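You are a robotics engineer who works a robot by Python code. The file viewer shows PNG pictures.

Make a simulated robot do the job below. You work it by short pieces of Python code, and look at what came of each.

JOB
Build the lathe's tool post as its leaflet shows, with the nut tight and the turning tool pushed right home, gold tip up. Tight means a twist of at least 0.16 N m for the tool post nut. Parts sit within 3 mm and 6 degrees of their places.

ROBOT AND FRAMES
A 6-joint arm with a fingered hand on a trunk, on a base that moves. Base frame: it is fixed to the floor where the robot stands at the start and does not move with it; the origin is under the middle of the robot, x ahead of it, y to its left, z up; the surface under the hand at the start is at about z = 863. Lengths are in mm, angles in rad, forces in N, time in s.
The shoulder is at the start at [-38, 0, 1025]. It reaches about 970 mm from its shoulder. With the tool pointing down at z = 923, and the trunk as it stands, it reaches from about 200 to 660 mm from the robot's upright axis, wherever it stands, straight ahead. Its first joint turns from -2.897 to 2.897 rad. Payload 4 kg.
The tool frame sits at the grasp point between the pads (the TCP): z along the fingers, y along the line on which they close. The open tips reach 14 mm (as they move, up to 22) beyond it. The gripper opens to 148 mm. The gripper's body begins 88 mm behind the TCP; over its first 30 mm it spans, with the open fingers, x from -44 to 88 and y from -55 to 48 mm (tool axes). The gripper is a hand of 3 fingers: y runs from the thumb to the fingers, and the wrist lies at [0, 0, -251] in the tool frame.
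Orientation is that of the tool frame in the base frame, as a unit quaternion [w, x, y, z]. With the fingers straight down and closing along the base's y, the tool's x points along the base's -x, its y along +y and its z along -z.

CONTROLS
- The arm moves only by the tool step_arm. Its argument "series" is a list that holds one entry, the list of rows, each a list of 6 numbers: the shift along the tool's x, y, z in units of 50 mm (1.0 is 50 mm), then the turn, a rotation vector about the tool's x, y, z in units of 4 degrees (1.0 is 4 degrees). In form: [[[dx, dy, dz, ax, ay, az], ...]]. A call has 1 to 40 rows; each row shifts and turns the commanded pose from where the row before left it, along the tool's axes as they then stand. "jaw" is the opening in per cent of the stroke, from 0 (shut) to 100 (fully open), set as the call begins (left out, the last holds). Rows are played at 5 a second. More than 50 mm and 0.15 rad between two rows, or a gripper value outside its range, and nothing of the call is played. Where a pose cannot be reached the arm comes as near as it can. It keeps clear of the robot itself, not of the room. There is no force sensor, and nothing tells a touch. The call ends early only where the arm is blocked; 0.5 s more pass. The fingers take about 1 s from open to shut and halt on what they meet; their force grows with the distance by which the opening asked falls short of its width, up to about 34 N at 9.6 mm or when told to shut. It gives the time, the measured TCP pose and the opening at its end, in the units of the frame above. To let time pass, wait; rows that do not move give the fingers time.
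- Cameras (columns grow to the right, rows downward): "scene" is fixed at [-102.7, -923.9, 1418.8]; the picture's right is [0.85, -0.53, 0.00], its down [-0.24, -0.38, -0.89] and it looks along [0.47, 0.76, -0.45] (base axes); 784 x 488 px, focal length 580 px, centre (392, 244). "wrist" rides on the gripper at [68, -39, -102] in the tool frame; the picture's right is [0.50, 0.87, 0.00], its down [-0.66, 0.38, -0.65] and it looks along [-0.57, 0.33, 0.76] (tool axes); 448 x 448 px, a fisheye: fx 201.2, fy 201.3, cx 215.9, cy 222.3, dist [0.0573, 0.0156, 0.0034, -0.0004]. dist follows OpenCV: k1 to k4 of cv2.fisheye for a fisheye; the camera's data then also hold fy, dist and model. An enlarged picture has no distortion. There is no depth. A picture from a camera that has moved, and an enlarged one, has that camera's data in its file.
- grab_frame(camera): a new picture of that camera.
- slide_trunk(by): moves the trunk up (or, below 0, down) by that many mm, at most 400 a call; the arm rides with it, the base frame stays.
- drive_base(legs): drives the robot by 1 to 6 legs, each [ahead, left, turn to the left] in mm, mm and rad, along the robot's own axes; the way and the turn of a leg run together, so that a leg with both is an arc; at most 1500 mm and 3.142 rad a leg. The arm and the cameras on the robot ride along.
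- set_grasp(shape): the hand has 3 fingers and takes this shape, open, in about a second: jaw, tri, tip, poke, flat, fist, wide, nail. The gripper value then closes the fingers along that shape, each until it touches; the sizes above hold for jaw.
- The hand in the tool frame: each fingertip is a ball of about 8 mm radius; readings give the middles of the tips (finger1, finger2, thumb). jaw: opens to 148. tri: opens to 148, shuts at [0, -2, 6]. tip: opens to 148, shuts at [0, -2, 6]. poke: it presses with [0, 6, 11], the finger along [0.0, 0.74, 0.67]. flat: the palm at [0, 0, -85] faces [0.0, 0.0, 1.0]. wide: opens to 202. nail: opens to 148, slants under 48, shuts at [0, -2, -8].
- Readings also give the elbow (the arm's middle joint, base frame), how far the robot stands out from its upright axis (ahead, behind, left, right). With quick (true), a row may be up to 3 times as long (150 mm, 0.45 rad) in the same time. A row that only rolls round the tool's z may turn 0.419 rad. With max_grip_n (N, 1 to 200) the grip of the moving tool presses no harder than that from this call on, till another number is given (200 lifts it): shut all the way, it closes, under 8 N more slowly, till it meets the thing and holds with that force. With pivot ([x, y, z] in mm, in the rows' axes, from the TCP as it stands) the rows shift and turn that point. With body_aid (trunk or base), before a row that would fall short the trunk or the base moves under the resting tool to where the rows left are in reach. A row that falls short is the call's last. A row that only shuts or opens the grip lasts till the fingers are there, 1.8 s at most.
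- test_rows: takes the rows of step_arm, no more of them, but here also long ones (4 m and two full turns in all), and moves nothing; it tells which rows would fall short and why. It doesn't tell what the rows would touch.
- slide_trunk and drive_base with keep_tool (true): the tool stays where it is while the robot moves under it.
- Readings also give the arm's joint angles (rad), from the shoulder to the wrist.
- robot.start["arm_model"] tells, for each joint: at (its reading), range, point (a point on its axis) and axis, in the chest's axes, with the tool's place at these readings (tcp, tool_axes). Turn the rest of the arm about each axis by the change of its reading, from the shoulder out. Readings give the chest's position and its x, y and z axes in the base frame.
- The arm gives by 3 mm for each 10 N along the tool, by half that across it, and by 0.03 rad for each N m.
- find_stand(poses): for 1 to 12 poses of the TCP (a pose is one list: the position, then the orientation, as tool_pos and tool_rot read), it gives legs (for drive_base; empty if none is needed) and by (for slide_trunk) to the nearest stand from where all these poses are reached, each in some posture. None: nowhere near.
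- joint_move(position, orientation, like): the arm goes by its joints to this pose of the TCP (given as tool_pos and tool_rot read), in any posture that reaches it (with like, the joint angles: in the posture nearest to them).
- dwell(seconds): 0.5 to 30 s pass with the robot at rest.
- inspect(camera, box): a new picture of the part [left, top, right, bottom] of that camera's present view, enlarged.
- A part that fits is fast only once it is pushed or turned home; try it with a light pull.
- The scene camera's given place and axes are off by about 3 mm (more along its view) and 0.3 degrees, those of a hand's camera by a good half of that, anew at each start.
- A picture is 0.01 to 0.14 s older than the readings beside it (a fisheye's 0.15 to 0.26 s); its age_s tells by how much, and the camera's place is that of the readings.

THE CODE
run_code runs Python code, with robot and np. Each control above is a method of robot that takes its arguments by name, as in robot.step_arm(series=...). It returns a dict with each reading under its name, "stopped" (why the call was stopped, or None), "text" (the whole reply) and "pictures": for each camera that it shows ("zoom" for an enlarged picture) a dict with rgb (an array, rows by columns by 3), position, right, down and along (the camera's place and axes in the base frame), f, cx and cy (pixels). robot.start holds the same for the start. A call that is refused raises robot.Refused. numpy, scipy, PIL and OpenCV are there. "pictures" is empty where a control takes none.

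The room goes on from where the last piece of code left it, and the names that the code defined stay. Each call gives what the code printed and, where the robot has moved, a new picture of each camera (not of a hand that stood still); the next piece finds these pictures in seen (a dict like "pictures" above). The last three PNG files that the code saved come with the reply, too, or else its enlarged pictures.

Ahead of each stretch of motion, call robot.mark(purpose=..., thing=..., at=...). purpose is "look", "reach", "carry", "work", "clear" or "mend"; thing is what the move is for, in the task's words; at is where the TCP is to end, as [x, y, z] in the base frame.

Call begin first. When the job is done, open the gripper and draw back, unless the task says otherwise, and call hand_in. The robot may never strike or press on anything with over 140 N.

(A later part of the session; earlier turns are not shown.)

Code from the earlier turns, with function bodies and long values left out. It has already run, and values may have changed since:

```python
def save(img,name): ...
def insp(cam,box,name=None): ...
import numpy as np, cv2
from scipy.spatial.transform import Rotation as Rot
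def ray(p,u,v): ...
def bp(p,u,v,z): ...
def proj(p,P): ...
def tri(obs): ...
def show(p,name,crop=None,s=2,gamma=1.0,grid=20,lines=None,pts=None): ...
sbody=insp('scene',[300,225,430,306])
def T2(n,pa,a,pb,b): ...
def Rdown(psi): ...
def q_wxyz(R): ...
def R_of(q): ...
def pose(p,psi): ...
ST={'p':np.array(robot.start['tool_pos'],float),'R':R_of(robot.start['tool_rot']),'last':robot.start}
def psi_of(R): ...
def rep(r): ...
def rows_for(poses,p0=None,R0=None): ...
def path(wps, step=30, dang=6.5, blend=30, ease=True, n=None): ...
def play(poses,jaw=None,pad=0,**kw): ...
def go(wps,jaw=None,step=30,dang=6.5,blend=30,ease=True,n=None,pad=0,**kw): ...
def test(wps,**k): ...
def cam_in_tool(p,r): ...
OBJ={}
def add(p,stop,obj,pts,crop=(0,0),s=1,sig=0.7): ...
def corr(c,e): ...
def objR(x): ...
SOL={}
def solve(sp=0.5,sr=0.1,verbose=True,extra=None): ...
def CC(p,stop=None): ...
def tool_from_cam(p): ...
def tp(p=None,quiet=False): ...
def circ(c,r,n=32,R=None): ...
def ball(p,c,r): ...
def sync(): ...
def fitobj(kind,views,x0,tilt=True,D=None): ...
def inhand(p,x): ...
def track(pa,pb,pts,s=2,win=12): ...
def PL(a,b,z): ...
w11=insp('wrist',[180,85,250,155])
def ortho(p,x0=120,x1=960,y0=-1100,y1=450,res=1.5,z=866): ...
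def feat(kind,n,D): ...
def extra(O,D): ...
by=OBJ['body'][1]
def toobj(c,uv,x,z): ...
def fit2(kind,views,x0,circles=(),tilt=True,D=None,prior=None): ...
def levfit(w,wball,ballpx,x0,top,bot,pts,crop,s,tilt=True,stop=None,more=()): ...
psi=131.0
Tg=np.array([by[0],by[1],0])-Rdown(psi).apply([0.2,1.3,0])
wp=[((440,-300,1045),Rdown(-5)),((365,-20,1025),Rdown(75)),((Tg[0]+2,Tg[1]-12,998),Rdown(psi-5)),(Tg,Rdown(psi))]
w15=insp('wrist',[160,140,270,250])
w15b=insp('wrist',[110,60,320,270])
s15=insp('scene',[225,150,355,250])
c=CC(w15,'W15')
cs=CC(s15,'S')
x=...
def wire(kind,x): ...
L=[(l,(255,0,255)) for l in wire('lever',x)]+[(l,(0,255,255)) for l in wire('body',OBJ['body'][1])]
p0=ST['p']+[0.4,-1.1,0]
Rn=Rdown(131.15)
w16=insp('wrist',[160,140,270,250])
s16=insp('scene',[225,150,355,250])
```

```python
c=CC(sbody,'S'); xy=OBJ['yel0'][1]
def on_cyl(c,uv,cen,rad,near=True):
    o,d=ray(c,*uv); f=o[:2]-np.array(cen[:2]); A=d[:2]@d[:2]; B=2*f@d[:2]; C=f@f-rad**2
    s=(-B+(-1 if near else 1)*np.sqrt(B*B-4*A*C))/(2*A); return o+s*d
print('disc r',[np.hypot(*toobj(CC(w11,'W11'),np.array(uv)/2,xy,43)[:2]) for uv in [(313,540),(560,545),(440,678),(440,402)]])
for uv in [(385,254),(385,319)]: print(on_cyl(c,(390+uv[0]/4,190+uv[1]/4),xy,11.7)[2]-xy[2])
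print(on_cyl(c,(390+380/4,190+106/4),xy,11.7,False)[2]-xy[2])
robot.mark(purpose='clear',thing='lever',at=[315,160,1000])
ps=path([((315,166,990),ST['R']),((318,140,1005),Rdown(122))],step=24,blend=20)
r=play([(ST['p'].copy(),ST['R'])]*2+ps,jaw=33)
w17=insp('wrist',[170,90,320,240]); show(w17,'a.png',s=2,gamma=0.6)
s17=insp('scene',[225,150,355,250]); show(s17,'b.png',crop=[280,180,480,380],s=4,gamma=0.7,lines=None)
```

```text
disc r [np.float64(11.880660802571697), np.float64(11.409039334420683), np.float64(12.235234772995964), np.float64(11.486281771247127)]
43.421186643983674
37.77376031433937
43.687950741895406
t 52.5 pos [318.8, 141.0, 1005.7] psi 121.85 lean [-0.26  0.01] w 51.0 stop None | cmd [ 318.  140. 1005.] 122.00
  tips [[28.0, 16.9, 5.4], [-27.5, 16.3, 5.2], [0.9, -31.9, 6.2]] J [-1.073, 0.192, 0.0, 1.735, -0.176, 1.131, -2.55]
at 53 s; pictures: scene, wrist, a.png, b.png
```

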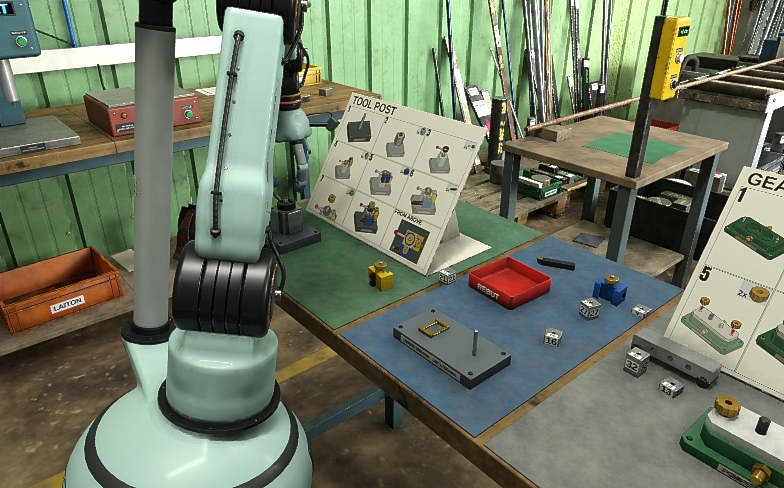

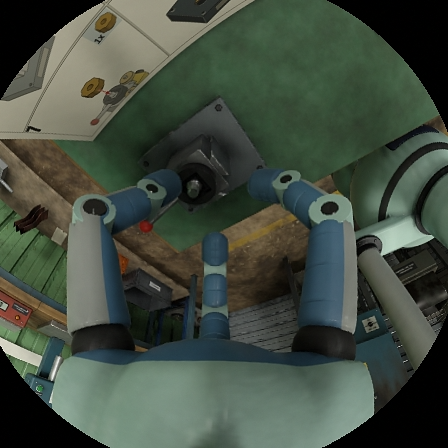

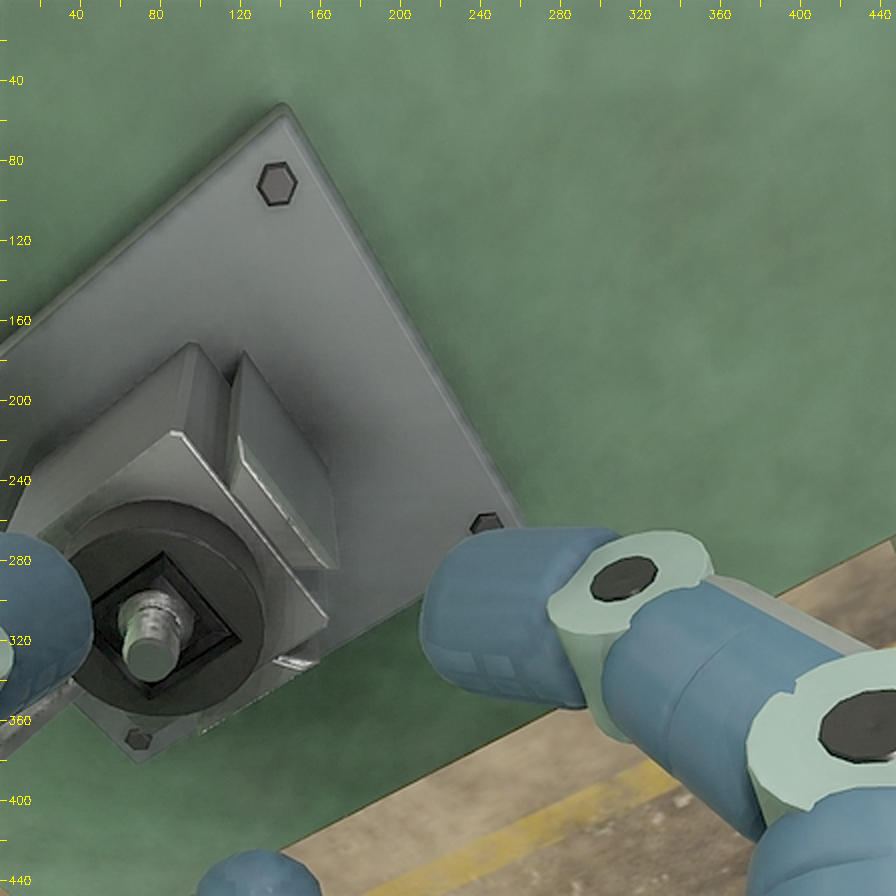

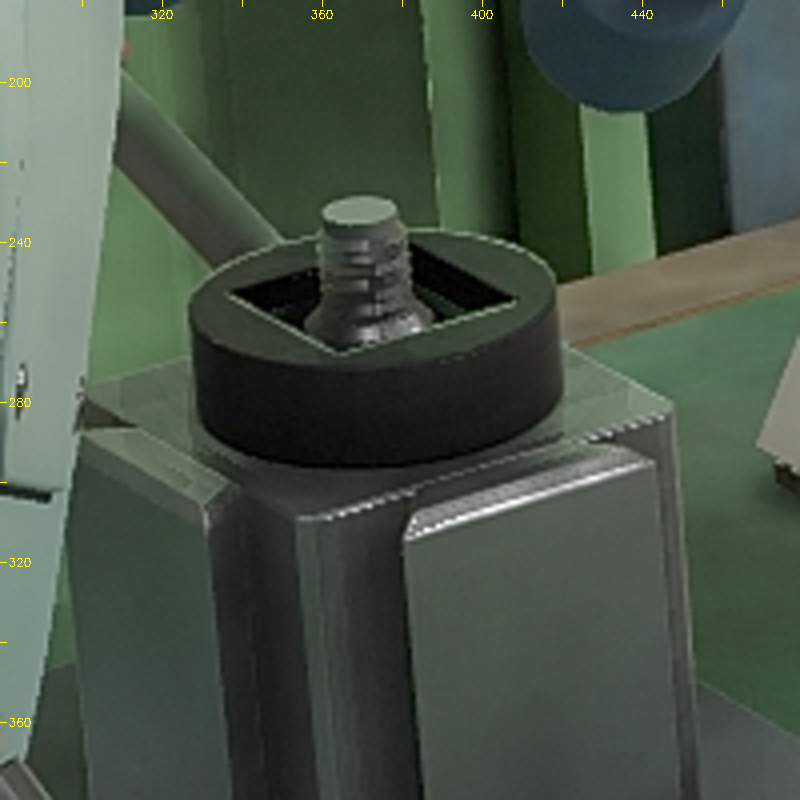

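```python
robot.mark(purpose='reach',thing='yellow holder',at=[379.8,-113.3,911.7])
r=go([((372,-85,985),Rdown(40)),((379.5,-114,945),Rdown(29.7))],step=32,dang=7.5,blend=35)
t,R=tp()
w18=insp('wrist',[165,115,265,215]); show(w18,'a.png',s=2,gamma=0.8)
```

```text
t 56.0 pos [380.5, -113.6, 943.2] psi 29.18 lean [-0.09  0.33] w 51.0 stop None | cmd [ 379.5 -114.   945. ] 29.70
  tips [[28.0, 16.9, 5.4], [-27.5, 16.3, 5.2], [0.9, -31.9, 6.2]] J [-0.45, -0.105, 0.0, 2.231, -0.101, 0.846, -1.564]
cam-derived TCP [ 380.2  -114.4   943.81] psi 29.16 lean [-0.11  0.33] | minus cmd [ 0.7  -0.4  -1.19]
at 56 s; pictures: scene, wrist, a.png
```

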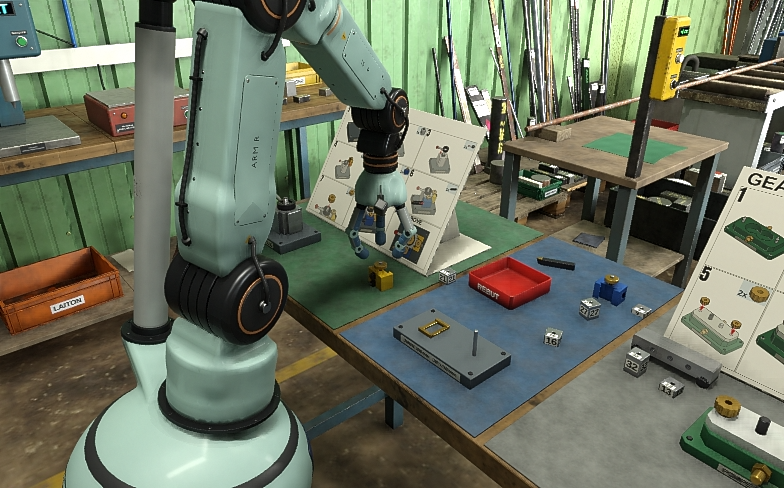

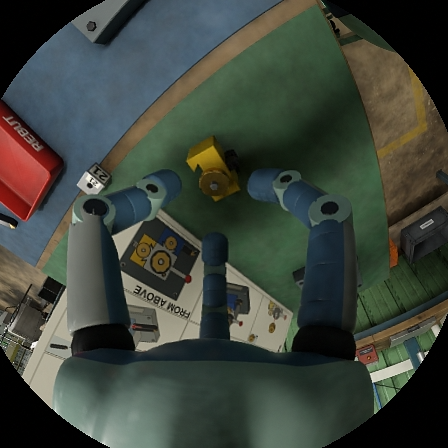

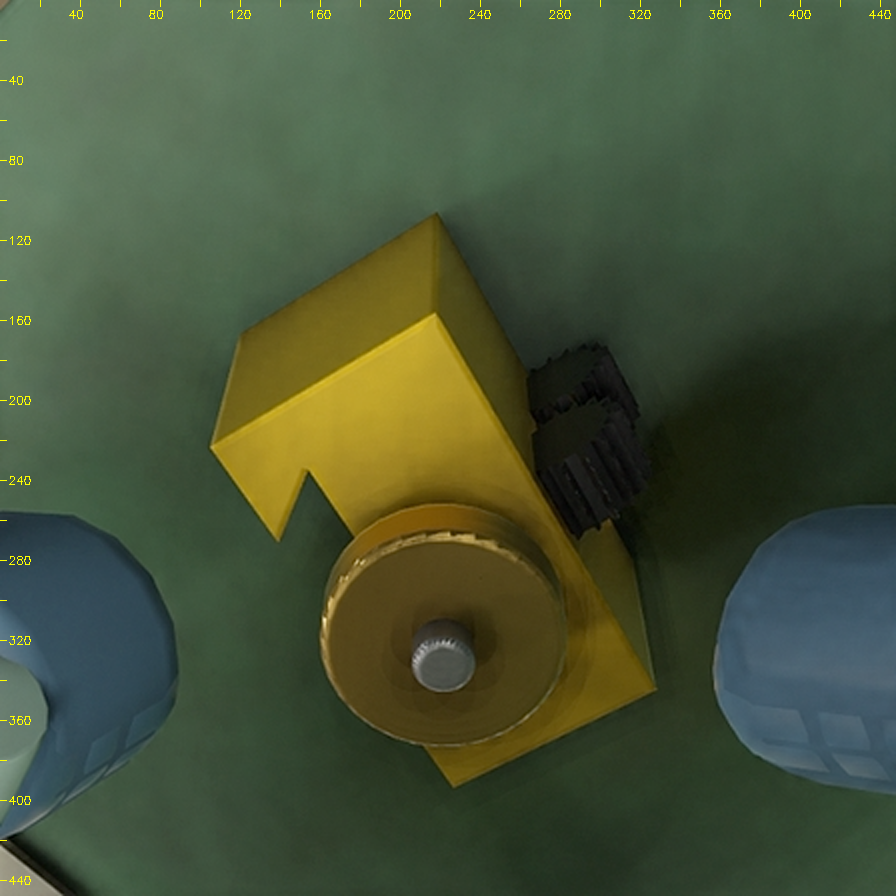

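```python
pts18={'ot-':(435,313),'ob-':(437,212),'it-':(210,447),'ib-':(240,335),'lt-':(279,542),'st-':(308,469),'ot+':(657,689),'it+':(453,788),'screw':(444,665)}
add(w18,'W18','yel0',pts18,s=2)
solve(sp=0.8,sr=0.12,extra=extra,verbose=2)
x=fitobj('yellow',[(CC(w18),pts18,(0,0),2)],OBJ['yel0'][1],tilt=False); t,R=tool_from_cam(w18)
print(x[:3]+[0,0,40.7+5.2]-t, tool_from_cam(CC(w18,'W18'))[0])
```

```text
cost 81.9 n 207
scene [-0.41  0.06 -2.63  0.07  0.05 -0.  ] mount [ 1.37 -0.72 -0.98 -0.06 -0.04  0.12]
  W12 [ 0.08  0.07 -0.14 -0.   -0.    0.01]
  W15 [ 0.04 -0.24 -0.15 -0.06 -0.04  0.09]
  W18 [ 0.29  0.4  -0.18 -0.01  0.   -0.14]
{'bh': 50.02, 'bw': 23.75, 'dd': 30.92, 'dw': 15.88, 'dz': 47.8, 'sw': 10.92, 'sz': 57.61, 'pn': 15.96, 'pa': 43.01, 'pb': 53.9, 'so': 6.52, 'st': 70.75, 'ph': 22.3, 'yl': 23.46, 'yo': 12.82, 'yi': 12.82, 'yh': 29.55, 'ys': 47.4, 'ysl': 11.73, 'ysd': 16.69, 'ysb': 5.8, 'uo': 17.72, 'ui': 12.98, 'lq': 11.57, 'lh': 11.24, 'lbx': 64.34, 'lbz': 19.89}
plate [313.39 167.05 888.21   8.2 ]
body0 [330.28 -17.97 864.83 -14.38]
yel0 [ 379.97 -113.41  864.86   -0.41]
body1 [333.41 -40.48 864.86 -23.56]
body8 [314.55 166.44 969.86   7.28   0.04  -0.33]
body [313.38 166.89 887.16   8.84]
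lev0 [ 497.5  -575.5   864.83  221.5 ]
blue0 [ 701.3  -374.99  864.82  191.76]
outliers [('S', 'body0', 'bs-+', array([ 0.2, -1.7])), ('S', 'body0', 'pin', array([-1.9,  0.9])), ('W00', 'body0', 'bs--', array([-1.3,  2. ])), ('W00', 'body0', 'bs-+', array([-0.7,  1.3])), ('S', 'body8', 'dbb+', array([1.2, 0.9])), ('S', 'body', 'dat-', array([0.7, 1.8])), ('S', 'body', 'bs+-', array([-0.5, -1.7]))]
fit [ 380.07 -113.66  864.39   -0.65] rms 0.32
[ -0.13   0.74 -33.52] [ 378.39 -114.35  944.58]
at 56 s; pictures: none, as the robot has not moved
```

```python
go([(ST['p']+[-0.1,0.7,-33],Rdown(30.0))],step=14)
tp()
r=play([],jaw=10.5,pad=1)
w19=insp('wrist',[165,135,265,245]); show(w19,'a.png',s=2,gamma=0.8)
s19=insp('scene',[320,225,450,306]); show(s19,'b.png',crop=[230,80,530,430],s=2.6,gamma=0.8)
```

```text
t 57.2 pos [380.0, -113.2, 909.9] psi 29.91 lean [-0.31  0.27] w 51.0 stop None | cmd [ 379.4 -113.3  912. ] 30.00
  tips [[28.0, 16.9, 5.4], [-27.5, 16.3, 5.2], [0.9, -31.9, 6.2]] J [-0.447, -0.038, 0.0, 2.272, -0.112, 0.742, -1.562]
cam-derived TCP [ 378.58 -112.15  909.18] psi 29.78 lean [-0.33  0.17] | minus cmd [-0.82  1.15 -2.82]
t 58.9 pos [380.0, -113.2, 909.4] psi 29.91 lean [-0.2  0.3] w 23.1 stop None | cmd [ 379.4 -113.3  912. ] 30.00
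  tips [[13.7, 7.5, 4.0], [-14.6, 8.2, 4.1], [0.1, -16.9, 4.4]] J [-0.447, -0.038, 0.0, 2.274, -0.112, 0.74, -1.562]
at 59 s; pictures: scene, wrist, a.png, b.png
```

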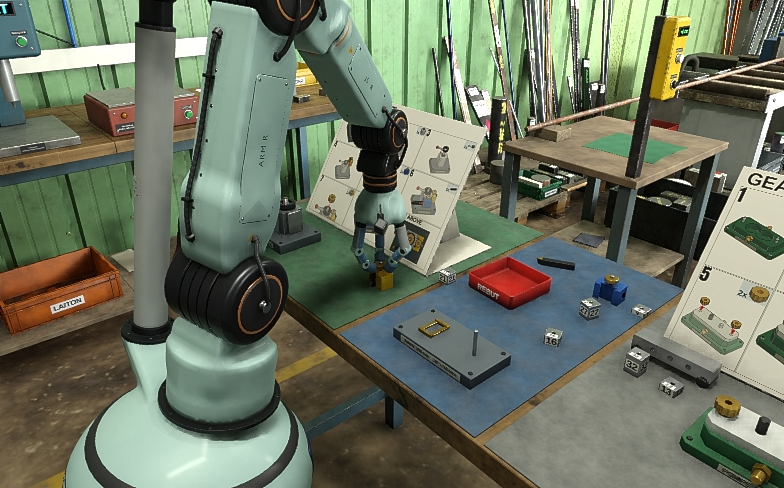

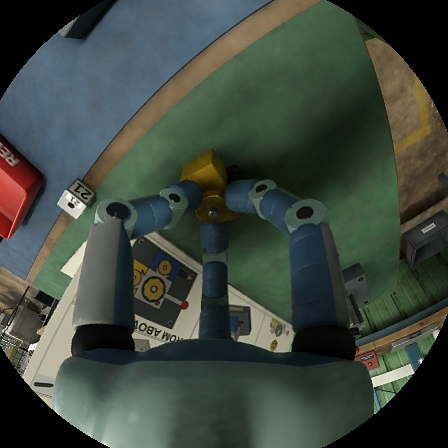

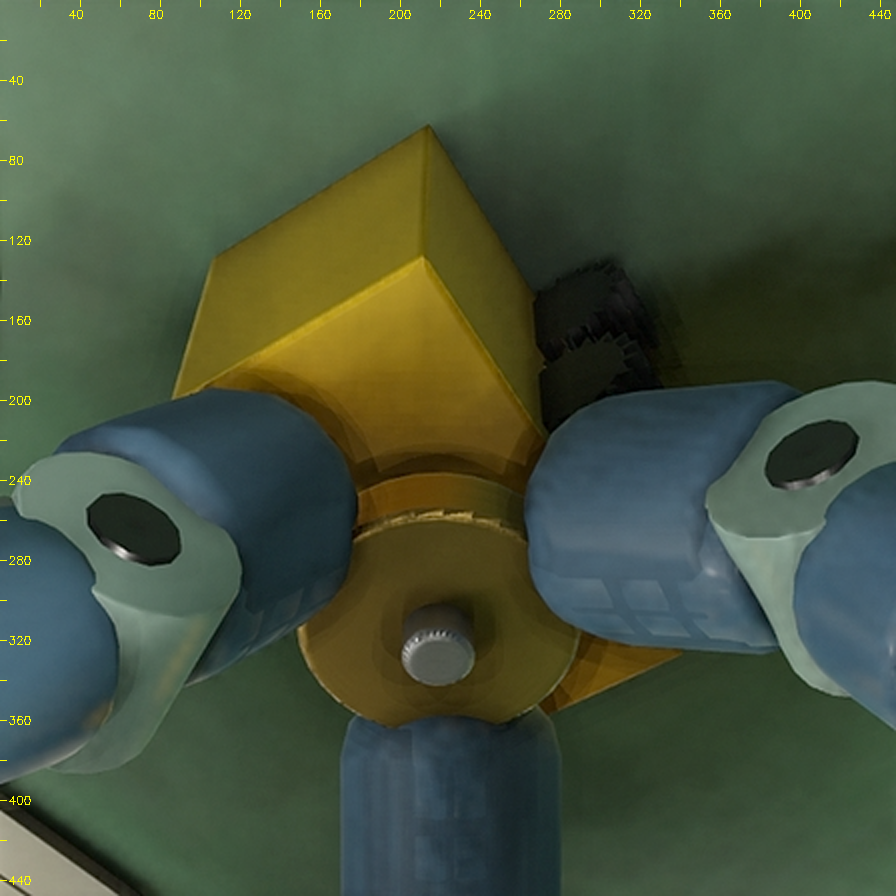

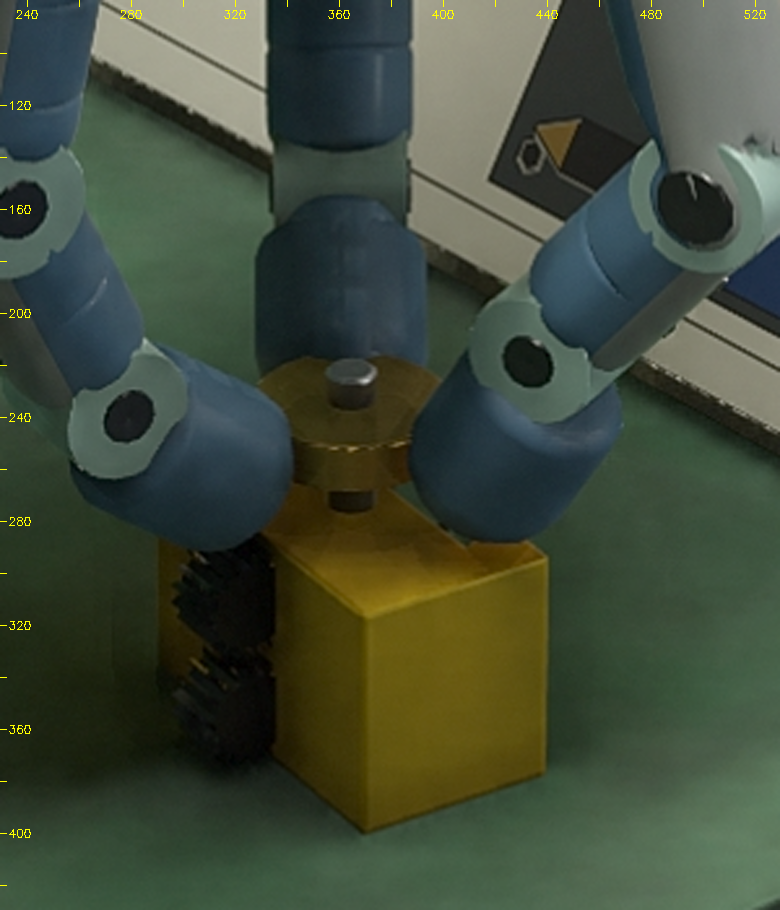

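```python
by=OBJ['body'][1]; Rb=Rot.from_euler('z',by[3],degrees=True)
def BD(a,b,z): return np.array([by[0],by[1],0])+Rb.apply([a,b,0])+[0,0,z]
print(BD(0,-37.1,0))
robot.mark(purpose='carry',thing='yellow holder onto the right dovetail',at=[float(v) for v in BD(0,-37.1,951)])
r=go([(ST['p']+[0,0,22],ST['R'])],n=3,ease=False)
w20=insp('wrist',[165,135,265,245]); show(w20,'a.png',s=2,gamma=0.8)
s20=insp('scene',[320,215,450,296]); show(s20,'b.png',crop=[230,80,530,430],s=2.6,gamma=0.8)
```

```text
[319.09 130.24   0.  ]
t 60.6 pos [381.7, -112.7, 932.1] psi 29.91 lean [-0.2  0.3] w 23.1 stop None | cmd [ 379.4 -113.3  934. ] 30.00
  tips [[13.7, 7.5, 4.0], [-14.6, 8.2, 4.1], [0.1, -16.9, 4.4]] J [-0.45, -0.08, 0.0, 2.244, -0.105, 0.812, -1.567]
at 61 s; pictures: scene, wrist, a.png, b.png
```

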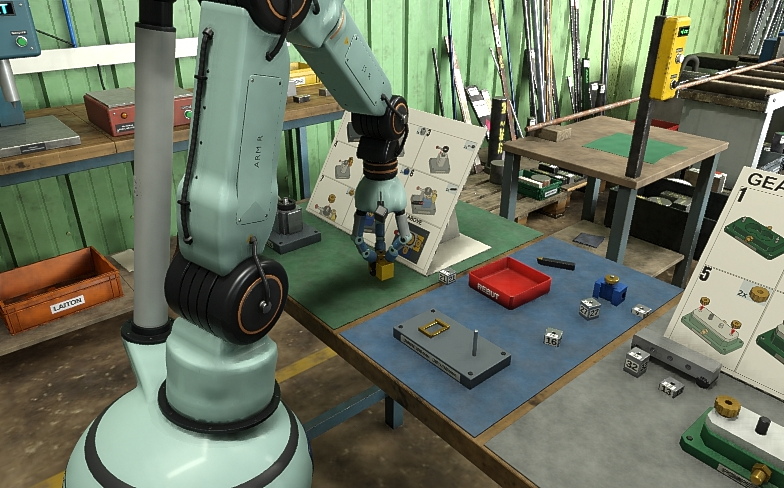

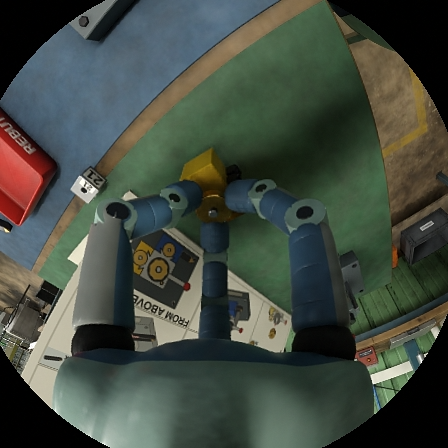

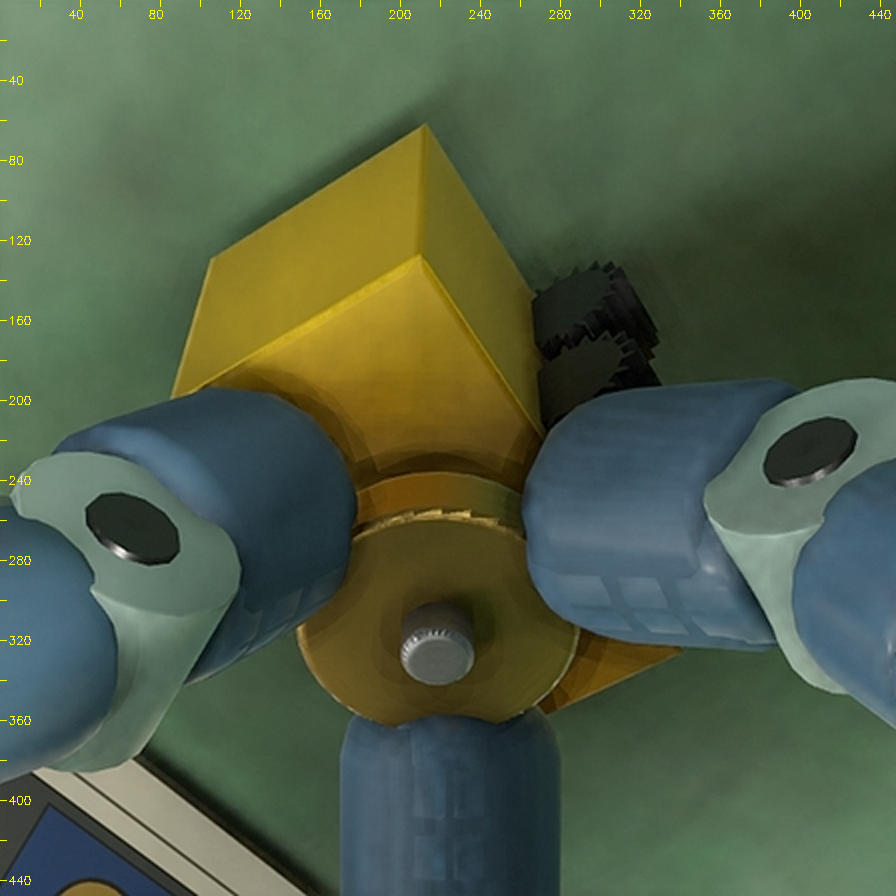

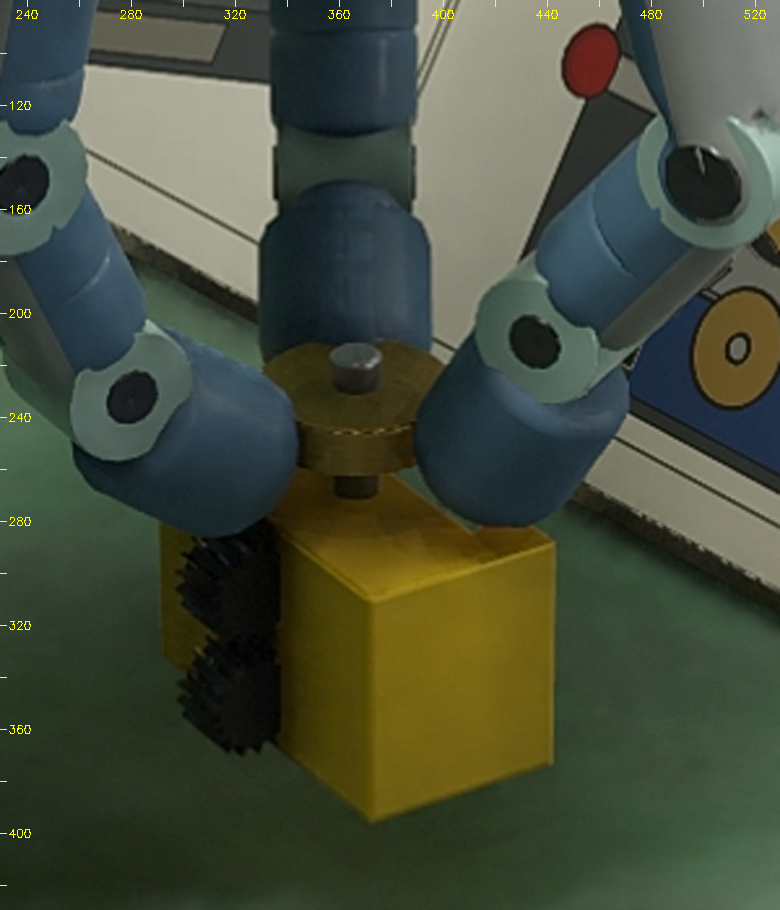

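```python
t,R=tool_from_cam(w20)
x=fit2('yellow',[(CC(w20),{'ot-':(422,254),'ob-':(426,123),'ib-':(210,259),'ot+':(684,652),'screw':(437,656)},(0,0),2),(CC(s20,'S'),{'ot-':(373,602),'ob-':(372,824),'it-':(556,543),'ib-':(553,763),'screw':(356,355),'ob+':(163,657)},(230,80),2.6)],[381,-113,887,0])
pr,Rr=inhand(w20,x)
psi=by[3]+90-(x[3]-psi_of(R)); print(psi)
Tg=BD(0,-37.1,988)-Rdown(psi).apply([pr[0],pr[1],0]); print(Tg)
wp=[((374,-95,985),Rdown(38)),((Tg[0]+8,Tg[1]-45,1000),Rdown(psi-4)),(Tg,Rdown(psi))]
r=go(wp,step=28,dang=7,blend=35)
t,R=tp()
w21=insp('wrist',[165,135,265,245]); show(w21,'a.png',s=2,gamma=0.7)
w21b=insp('wrist',[120,60,310,250]); show(w21b,'b.png',s=2,gamma=0.7)
s21=insp('scene',[235,160,365,250]); show(s21,'c.png',crop=[200,40,500,440],s=2.5,gamma=0.7)
```

```text
fit [ 380.12 -113.25  888.05    1.25    0.78   -0.01] rms 0.84 max 1.8
in tool: origin [ 0.06 -0.13 43.98] up [0.0079, -0.0067, -0.9999] yaw-psi -28.50
127.34801730866488
[318.95 130.21 988.  ]
t 64.7 pos [321.1, 129.4, 985.2] psi 127.28 lean [0.05 0.1 ] w 23.1 stop None | cmd [318.95 130.21 988.  ] 127.35
  tips [[13.7, 7.5, 4.0], [-14.6, 8.2, 4.1], [0.1, -16.9, 4.4]] J [-1.054, 0.187, 0.0, 1.798, -0.185, 1.066, -2.649]
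cam-derived TCP [320.75 130.42 984.99] psi 127.31 lean [-0.06  0.21] | minus cmd [ 1.8   0.21 -3.01]
at 65 s; pictures: scene, wrist, a.png, b.png, c.png
```

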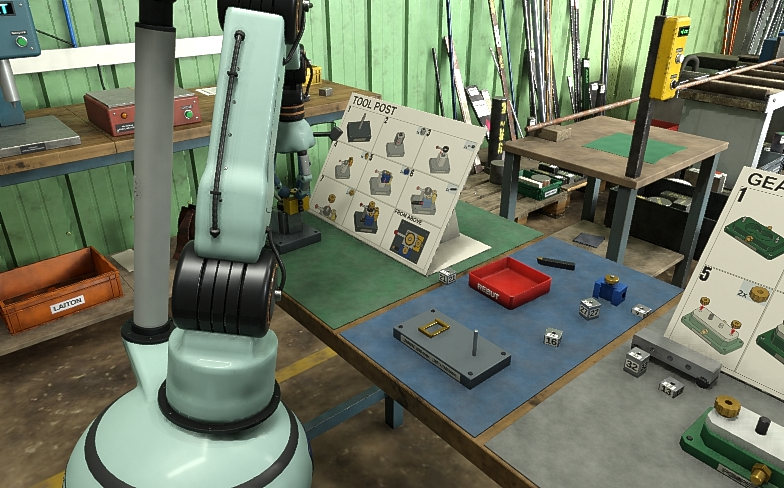

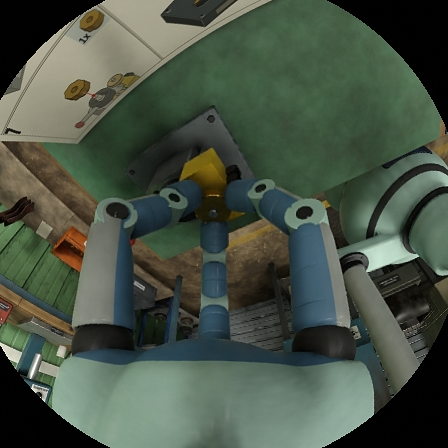

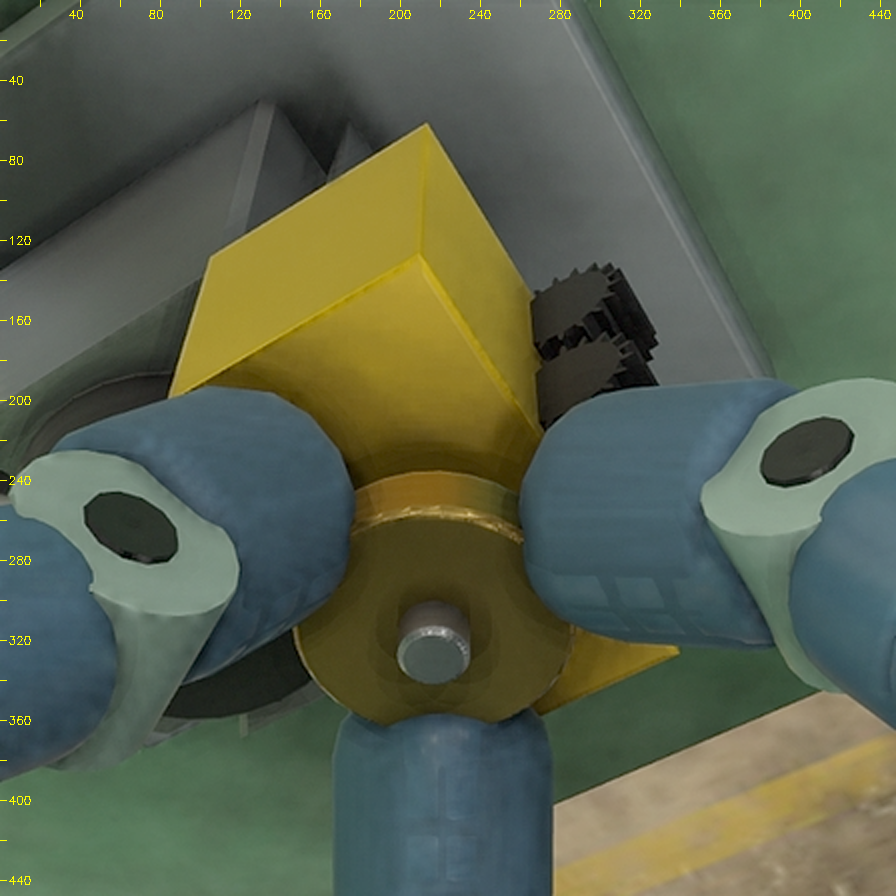

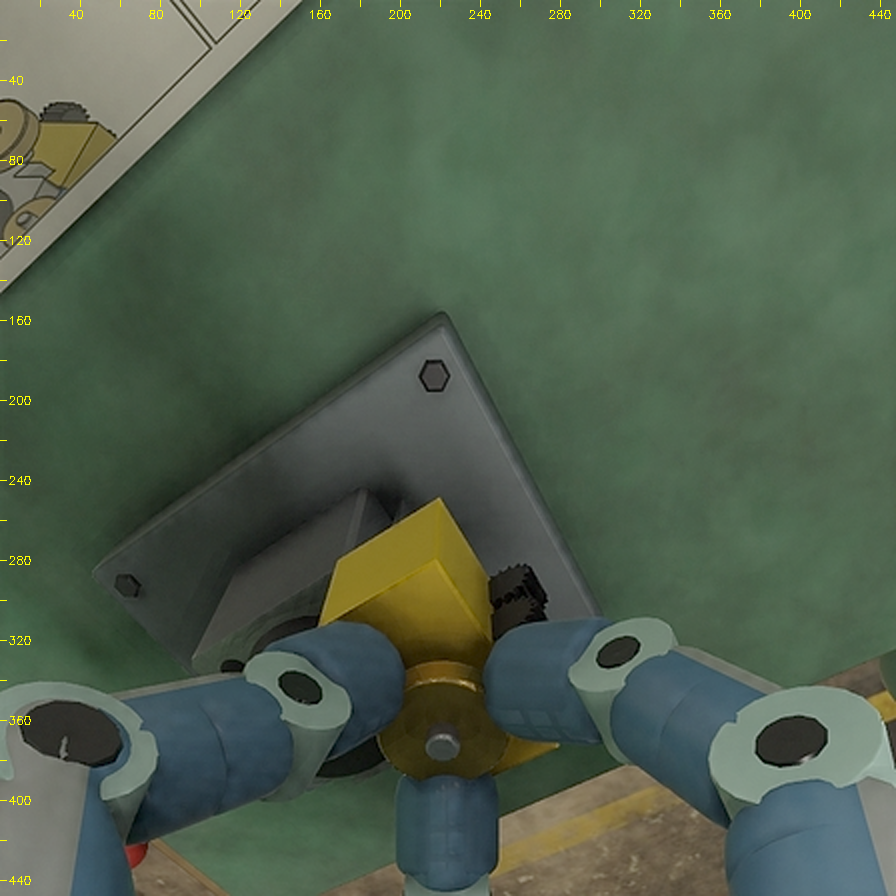

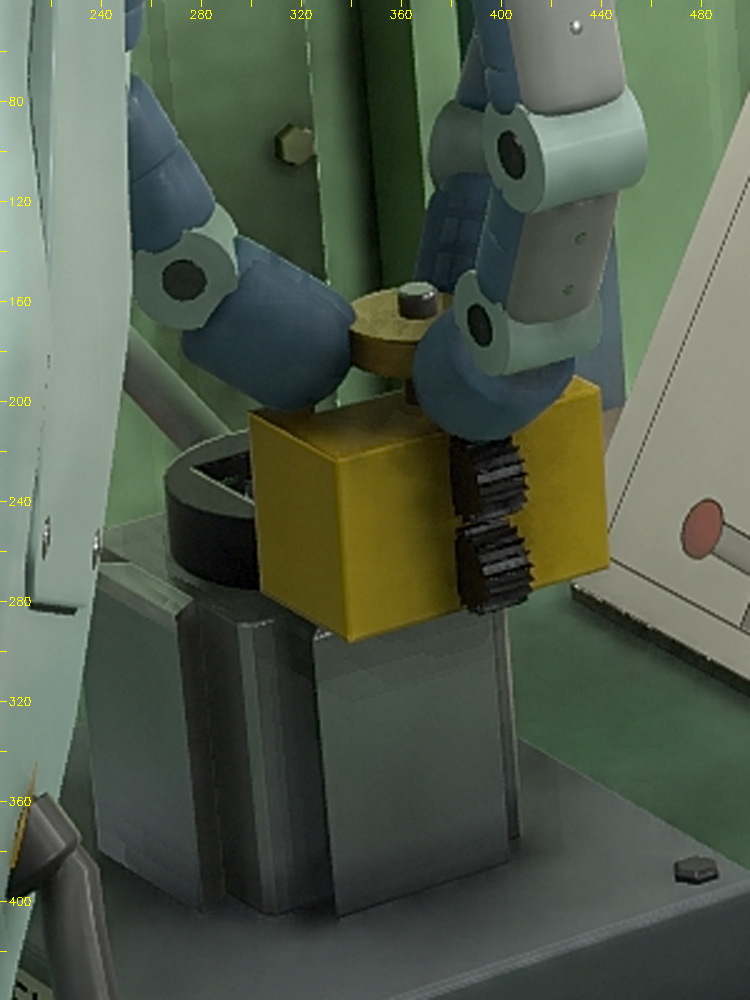

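```python
OBJ['yel21']=('yellow',[320,130,941,98.8,0,0])
add(w21b,'W21','plate',{'b+-':(434,376),'b++':(127,586)},s=2)
add(w21,'W21','body',{'dbb+':(349,120)},s=2,sig=1)
add(w21,'W21','yel21',{'ot-':(421,254),'ob-':(427,123),'ib-':(210,258),'ot+':(679,654),'screw':(433,655)},s=2)
add(s21,'S','yel21',{'ot+':(337,461),'ob+':(351,643),'it+':(249,411),'ib+':(262,592),'ot-':(599,388),'ob-':(609,567),'screw':(418,289)},(200,40),2.5)
add(s21,'S','body',{'dbb-':(337,917),'dbb+':(509,861),'dab-':(203,913),'dab+':(100,848)},(200,40),2.5)
solve(sp=0.8,sr=0.12,extra=extra,verbose=2)
by=OBJ['body'][1]; Rb=Rot.from_euler('z',by[3],degrees=True)
def inBD(P): return Rb.inv().apply(np.array(P)-[by[0],by[1],0])
x=OBJ['yel21'][1]; print('rel',inBD(x[:3]),x[3]-by[3],'top',inBD(x[:3]+objR(x).apply([0,0,40])))
L=[(l,(255,0,255)) for l in wire('yellow',x)]+[(l,(0,255,255)) for l in wire('body',OBJ['body'][1])]
show(CC(w21,'W21'),'a.png',s=2,gamma=0.6,lines=L); show(CC(s21,'S'),'b.png',crop=[220,140,460,420],s=3.5,gamma=0.7,lines=L)
```

```text
cost 87.5 n 226
scene [-0.41 -0.24 -2.53  0.05  0.04  0.  ] mount [ 1.36 -0.89 -1.04 -0.04 -0.04  0.12]
  W15 [ 0.1  -0.01  0.1  -0.08 -0.04  0.1 ]
  W18 [ 0.46  0.41 -0.04 -0.01  0.01 -0.13]
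  W21 [-0.1  -0.02 -0.88  0.06 -0.01  0.  ]
{'bh': 50.01, 'bw': 23.75, 'dd': 30.92, 'dw': 15.87, 'dz': 47.79, 'sw': 10.92, 'sz': 57.61, 'pn': 15.96, 'pa': 43.03, 'pb': 53.9, 'so': 6.53, 'st': 70.76, 'ph': 22.3, 'yl': 23.44, 'yo': 12.84, 'yi': 12.78, 'yh': 29.6, 'ys': 47.39, 'ysl': 11.72, 'ysd': 16.68, 'ysb': 5.78, 'uo': 17.74, 'ui': 12.94, 'lq': 11.57, 'lh': 11.18, 'lbx': 64.36, 'lbz': 19.88}
plate [313.18 167.08 887.99   8.21]
body0 [330.04 -18.   864.7  -14.39]
yel0 [ 379.74 -113.45  864.72   -0.41]
body1 [333.19 -40.47 864.73 -23.56]
body8 [314.33 166.46 969.66   7.28   0.05  -0.32]
body [313.15 166.92 886.98   8.82]
lev0 [ 497.47 -575.34  864.7   221.51]
blue0 [ 700.93 -374.99  864.7   191.78]
yel21 [321.76 130.32 941.53  98.48  -0.01   0.82]
outliers [('S', 'body0', 'bs-+', array([ 0.2, -1.7])), ('S', 'body0', 'pin', array([-1.8,  0.8])), ('W00', 'body0', 'bs--', array([-1.3,  2. ])), ('W00', 'body0', 'bs-+', array([-0.6,  1.3])), ('S', 'body8', 'dbb+', array([1.2, 0.9])), ('S', 'body', 'dat-', array([0.6, 1.8])), ('S', 'body', 'bs+-', array([-0.5, -1.7]))]
rel [  2.89 -37.48 941.53] 89.66596111858775 top [  3.45 -37.57 981.53]
at 65 s; pictures: a.png, b.png
```

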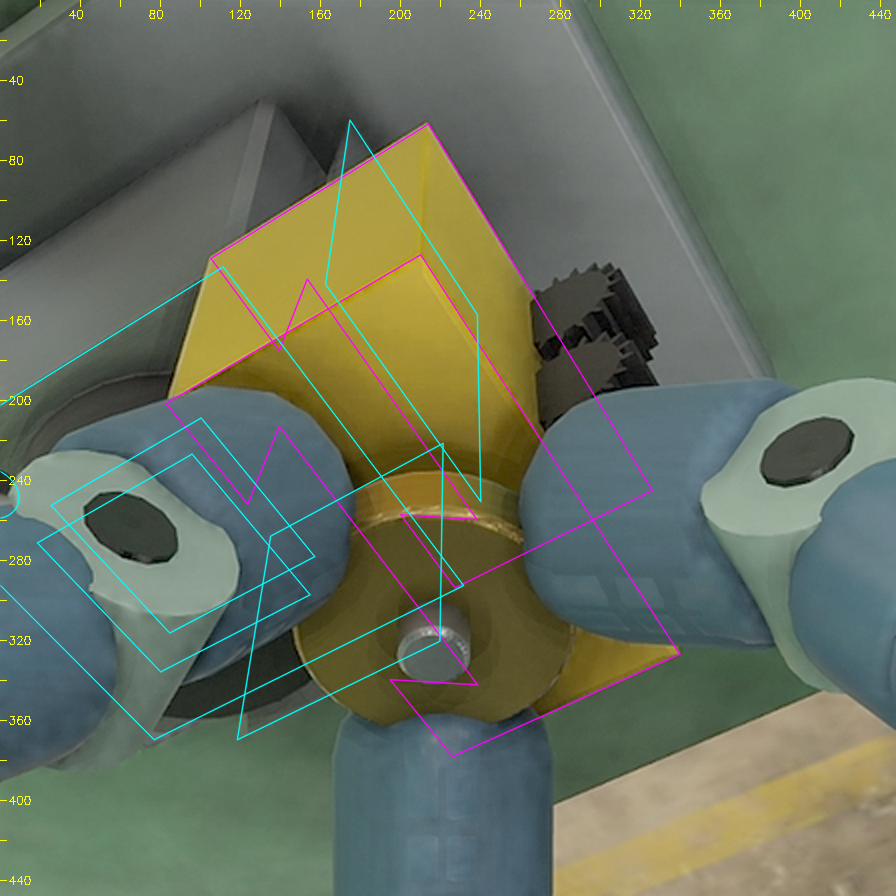

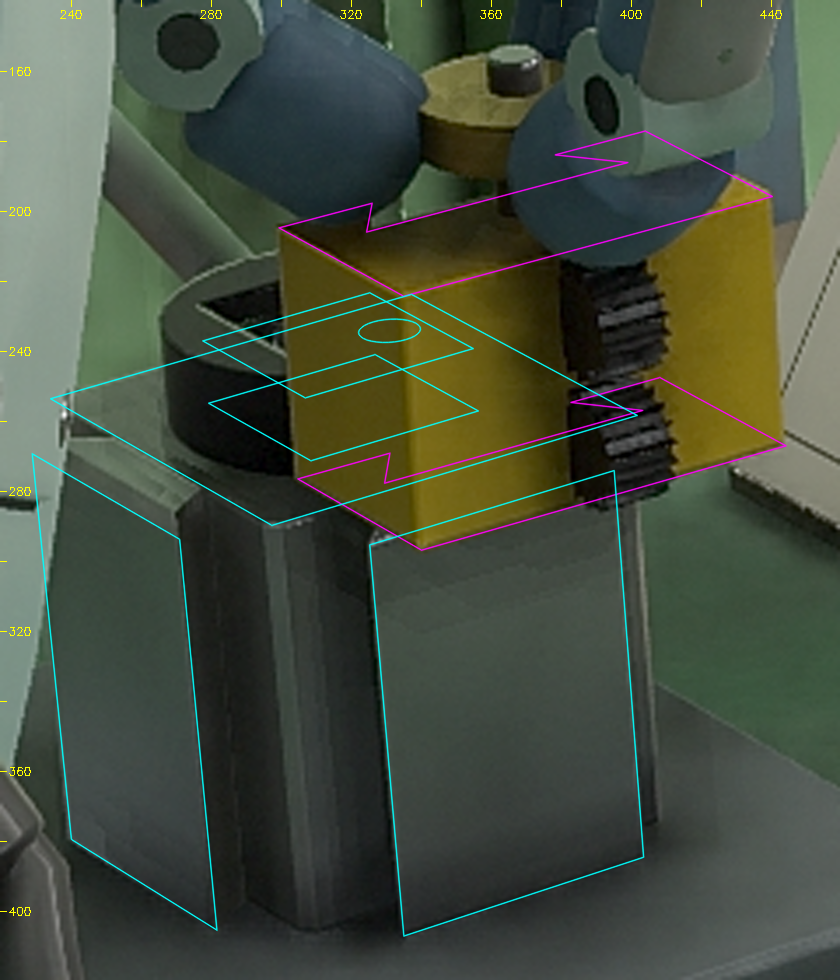

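```python
dlt=Rb.apply([-2.89,0.28,0])+[-0.6,0,0]
p0=ST['p']+dlt; Rn=Rot.from_rotvec(np.radians([0,-0.8,0]))*Rot.from_euler('z',0.33,degrees=True)*ST['R']
r=play([(p0+[0,0,z],Rn) for z in (0,-1.5,-4,-6.5,-9,-12)])
tp()
w22=insp('wrist',[165,135,265,245]); show(w22,'a.png',s=2,gamma=0.7)
s22=insp('scene',[235,160,365,250]); show(s22,'b.png',crop=[220,140,460,420],s=3.5,gamma=0.7)
```

```text
t 66.2 pos [316.6, 129.2, 979.6] psi 127.18 lean [0.61 0.21] w 23.9 stop None | cmd [315.45 130.04 976.  ] 127.68
  tips [[13.7, 7.5, 4.0], [-14.6, 8.2, 4.1], [0.1, -16.9, 4.4]] J [-1.065, 0.19, 0.0, 1.817, -0.199, 1.045, -2.627]
cam-derived TCP [316.76 130.68 980.1 ] psi 127.16 lean [0.51 0.08] | minus cmd [1.31 0.64 4.1 ]
at 66 s; pictures: scene, wrist, a.png, b.png
```

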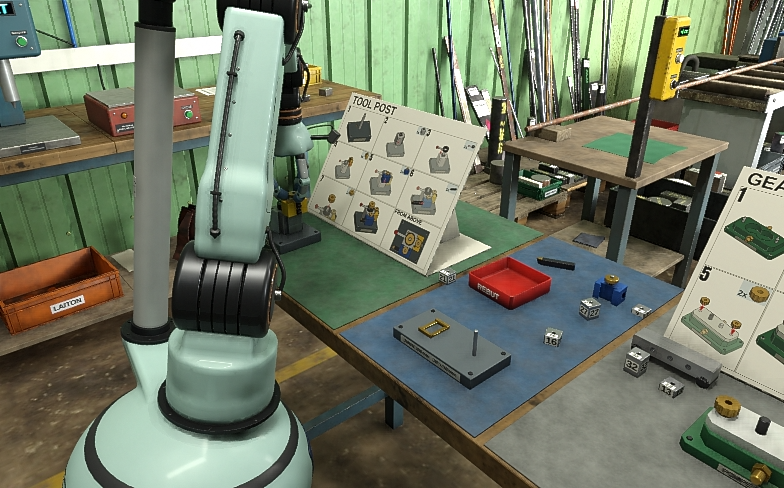

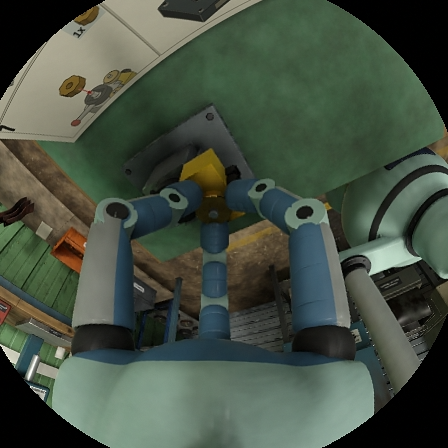

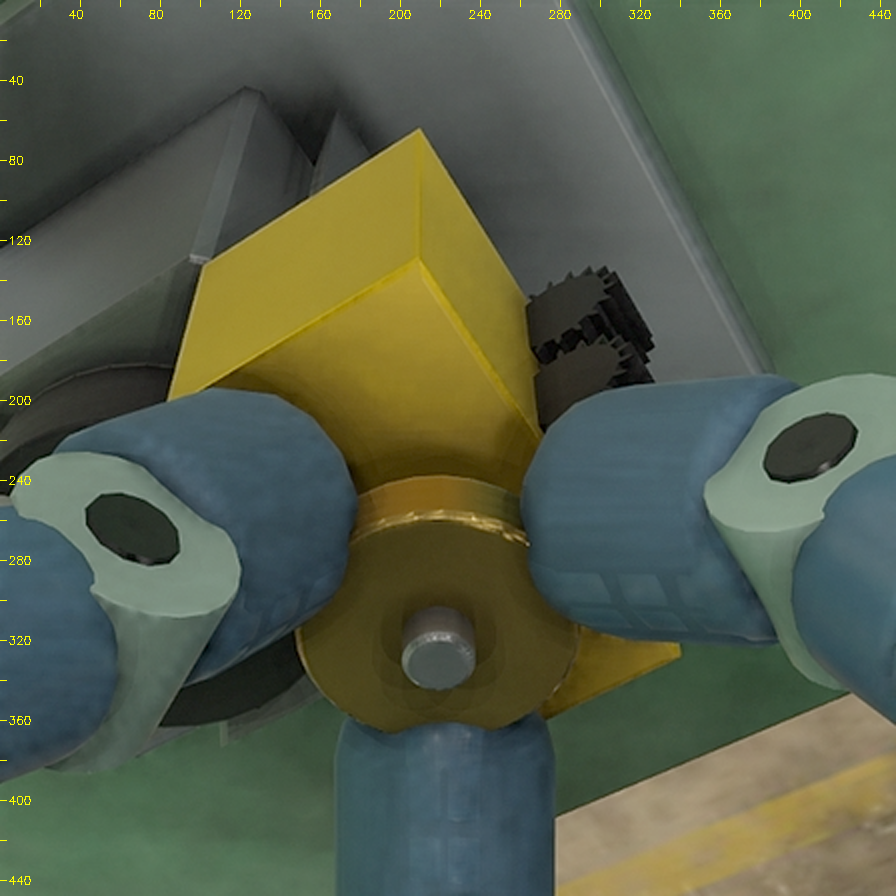

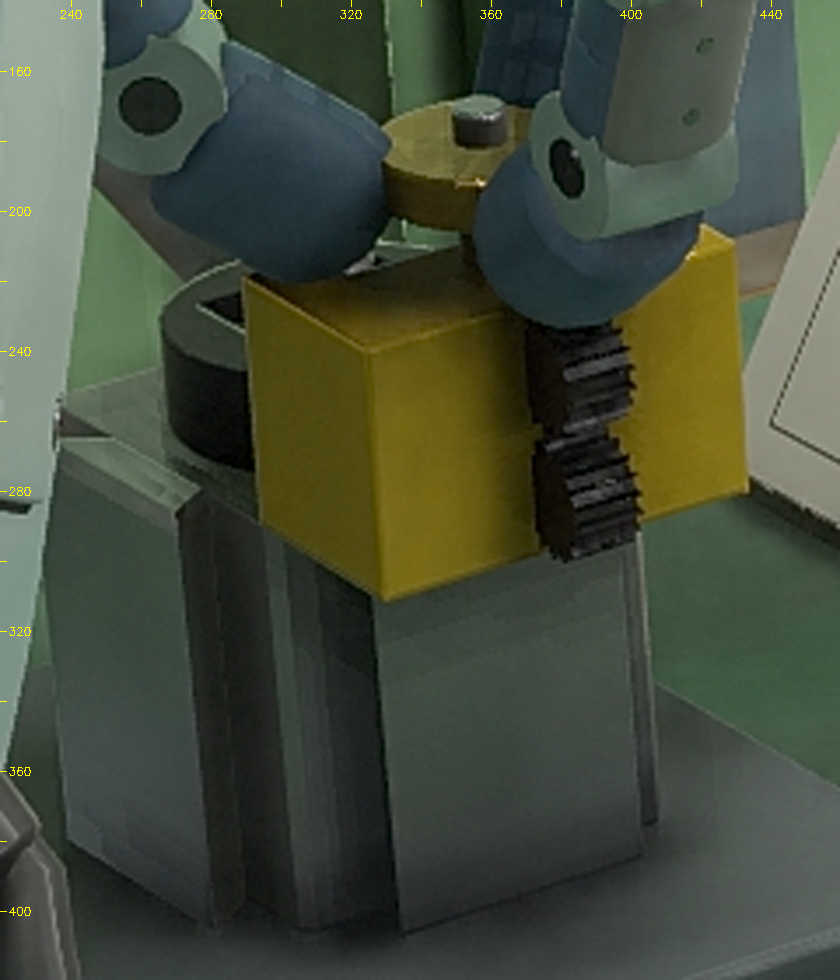

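```python
w22b=insp('wrist',[120,60,310,250]); show(w22b,'c.png',s=2,gamma=0.7)
OBJ['yel22']=('yellow',[318,130,937,98.8,0,0])
add(w22,'W22','body',{'dbb+':(338,109),(23.75,-22.3,50):(191,259),(22.3,-23.75,50):(208,260)} and {'dbb+':(338,109)},s=2,sig=1)
add(w22,'W22','yel22',{'ot-':(419,258),'ob-':(419,128),'ib-':(204,267),'ot+':(681,656),'screw':(437,661)},s=2)
add(s22,'S','yel22',{'ot+':(371,352),'ob+':(386,603),'it+':(243,277),'ib+':(261,522),'ot-':(735,240),'ob-':(749,491),'screw':(479,107)},(220,140),3.5)
solve(sp=0.8,sr=0.12,extra=extra,verbose=2)
by=OBJ['body'][1]; Rb=Rot.from_euler('z',by[3],degrees=True)
x=OBJ['yel22'][1]; print('rel',inBD(x[:3]),x[3]-by[3],'top',inBD(x[:3]+objR(x).apply([0,0,40])))
for n in ('ib-','ib+','lb-','lb+','sb-','sb+'): print(n,inBD(x[:3]+objR(x).apply(feat('yellow',n,SOL['D']))))
L=[(l,(255,0,255)) for l in wire('yellow',x)]+[(l,(0,255,255)) for l in wire('body',OBJ['body'][1])]
show(CC(w22,'W22'),'a.png',crop=[60,30,240,210],s=5,gamma=0.6,lines=L)
w22c=insp('wrist',[172,140,204,172]); show(w22c,'b.png',s=2,gamma=0.6,grid=0)
```

```text
cost 93.0 n 239
scene [-0.6  -0.49 -2.54  0.03  0.04  0.01] mount [ 1.36 -0.98 -0.95 -0.03 -0.04  0.12]
  W18 [ 0.5   0.46 -0.09 -0.01  0.02 -0.12]
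  W21 [-0.05  0.05 -0.88  0.06 -0.01  0.  ]
  W22 [-0.14 -0.3   0.08  0.02 -0.02 -0.04]
{'bh': 50.01, 'bw': 23.75, 'dd': 30.92, 'dw': 15.87, 'dz': 47.8, 'sw': 10.92, 'sz': 57.61, 'pn': 15.96, 'pa': 43.03, 'pb': 53.9, 'so': 6.54, 'st': 70.75, 'ph': 22.3, 'yl': 23.43, 'yo': 12.88, 'yi': 12.74, 'yh': 29.63, 'ys': 47.41, 'ysl': 11.72, 'ysd': 16.68, 'ysb': 5.74, 'uo': 17.78, 'ui': 12.9, 'lq': 11.57, 'lh': 11.19, 'lbx': 64.34, 'lbz': 19.88}
plate [313.13 167.05 887.87   8.21]
body0 [329.97 -18.01 864.61 -14.39]
yel0 [ 379.7  -113.46  864.63   -0.4 ]
body1 [333.12 -40.47 864.64 -23.55]
body8 [314.29 166.44 969.53   7.28   0.04  -0.31]
body [313.09 166.88 886.86   8.81]
lev0 [ 497.46 -575.3   864.61  221.51]
blue0 [ 700.83 -375.03  864.61  191.79]
yel21 [321.69 130.34 941.41  98.48   0.04   0.82]
yel22 [317.67 131.44 936.34  98.76   1.13   0.29]
outliers [('S', 'body0', 'bs-+', array([ 0.2, -1.7])), ('S', 'body0', 'pin', array([-1.8,  0.8])), ('W00', 'body0', 'bs--', array([-1.3,  2. ])), ('W00', 'body0', 'bs-+', array([-0.6,  1.3])), ('S', 'body8', 'dbb+', array([1.2, 0.9])), ('S', 'body', 'dat-', array([0.6, 1.8])), ('S', 'body', 'bs+-', array([-0.5, -1.7]))]
rel [ -0.91 -35.73 936.34] 89.94374383515868 top [ -0.83 -36.54 976.33]
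ib- [ 22.54 -23.02 936.55]
ib+ [-24.33 -22.97 936.65]
lb- [ 10.83 -23.   936.58]
lb+ [-12.62 -22.98 936.62]
sb- [ 15.78 -30.01 936.43]
sb+ [-17.58 -29.97 936.49]
at 66 s; pictures: c.png, a.png, b.png
```

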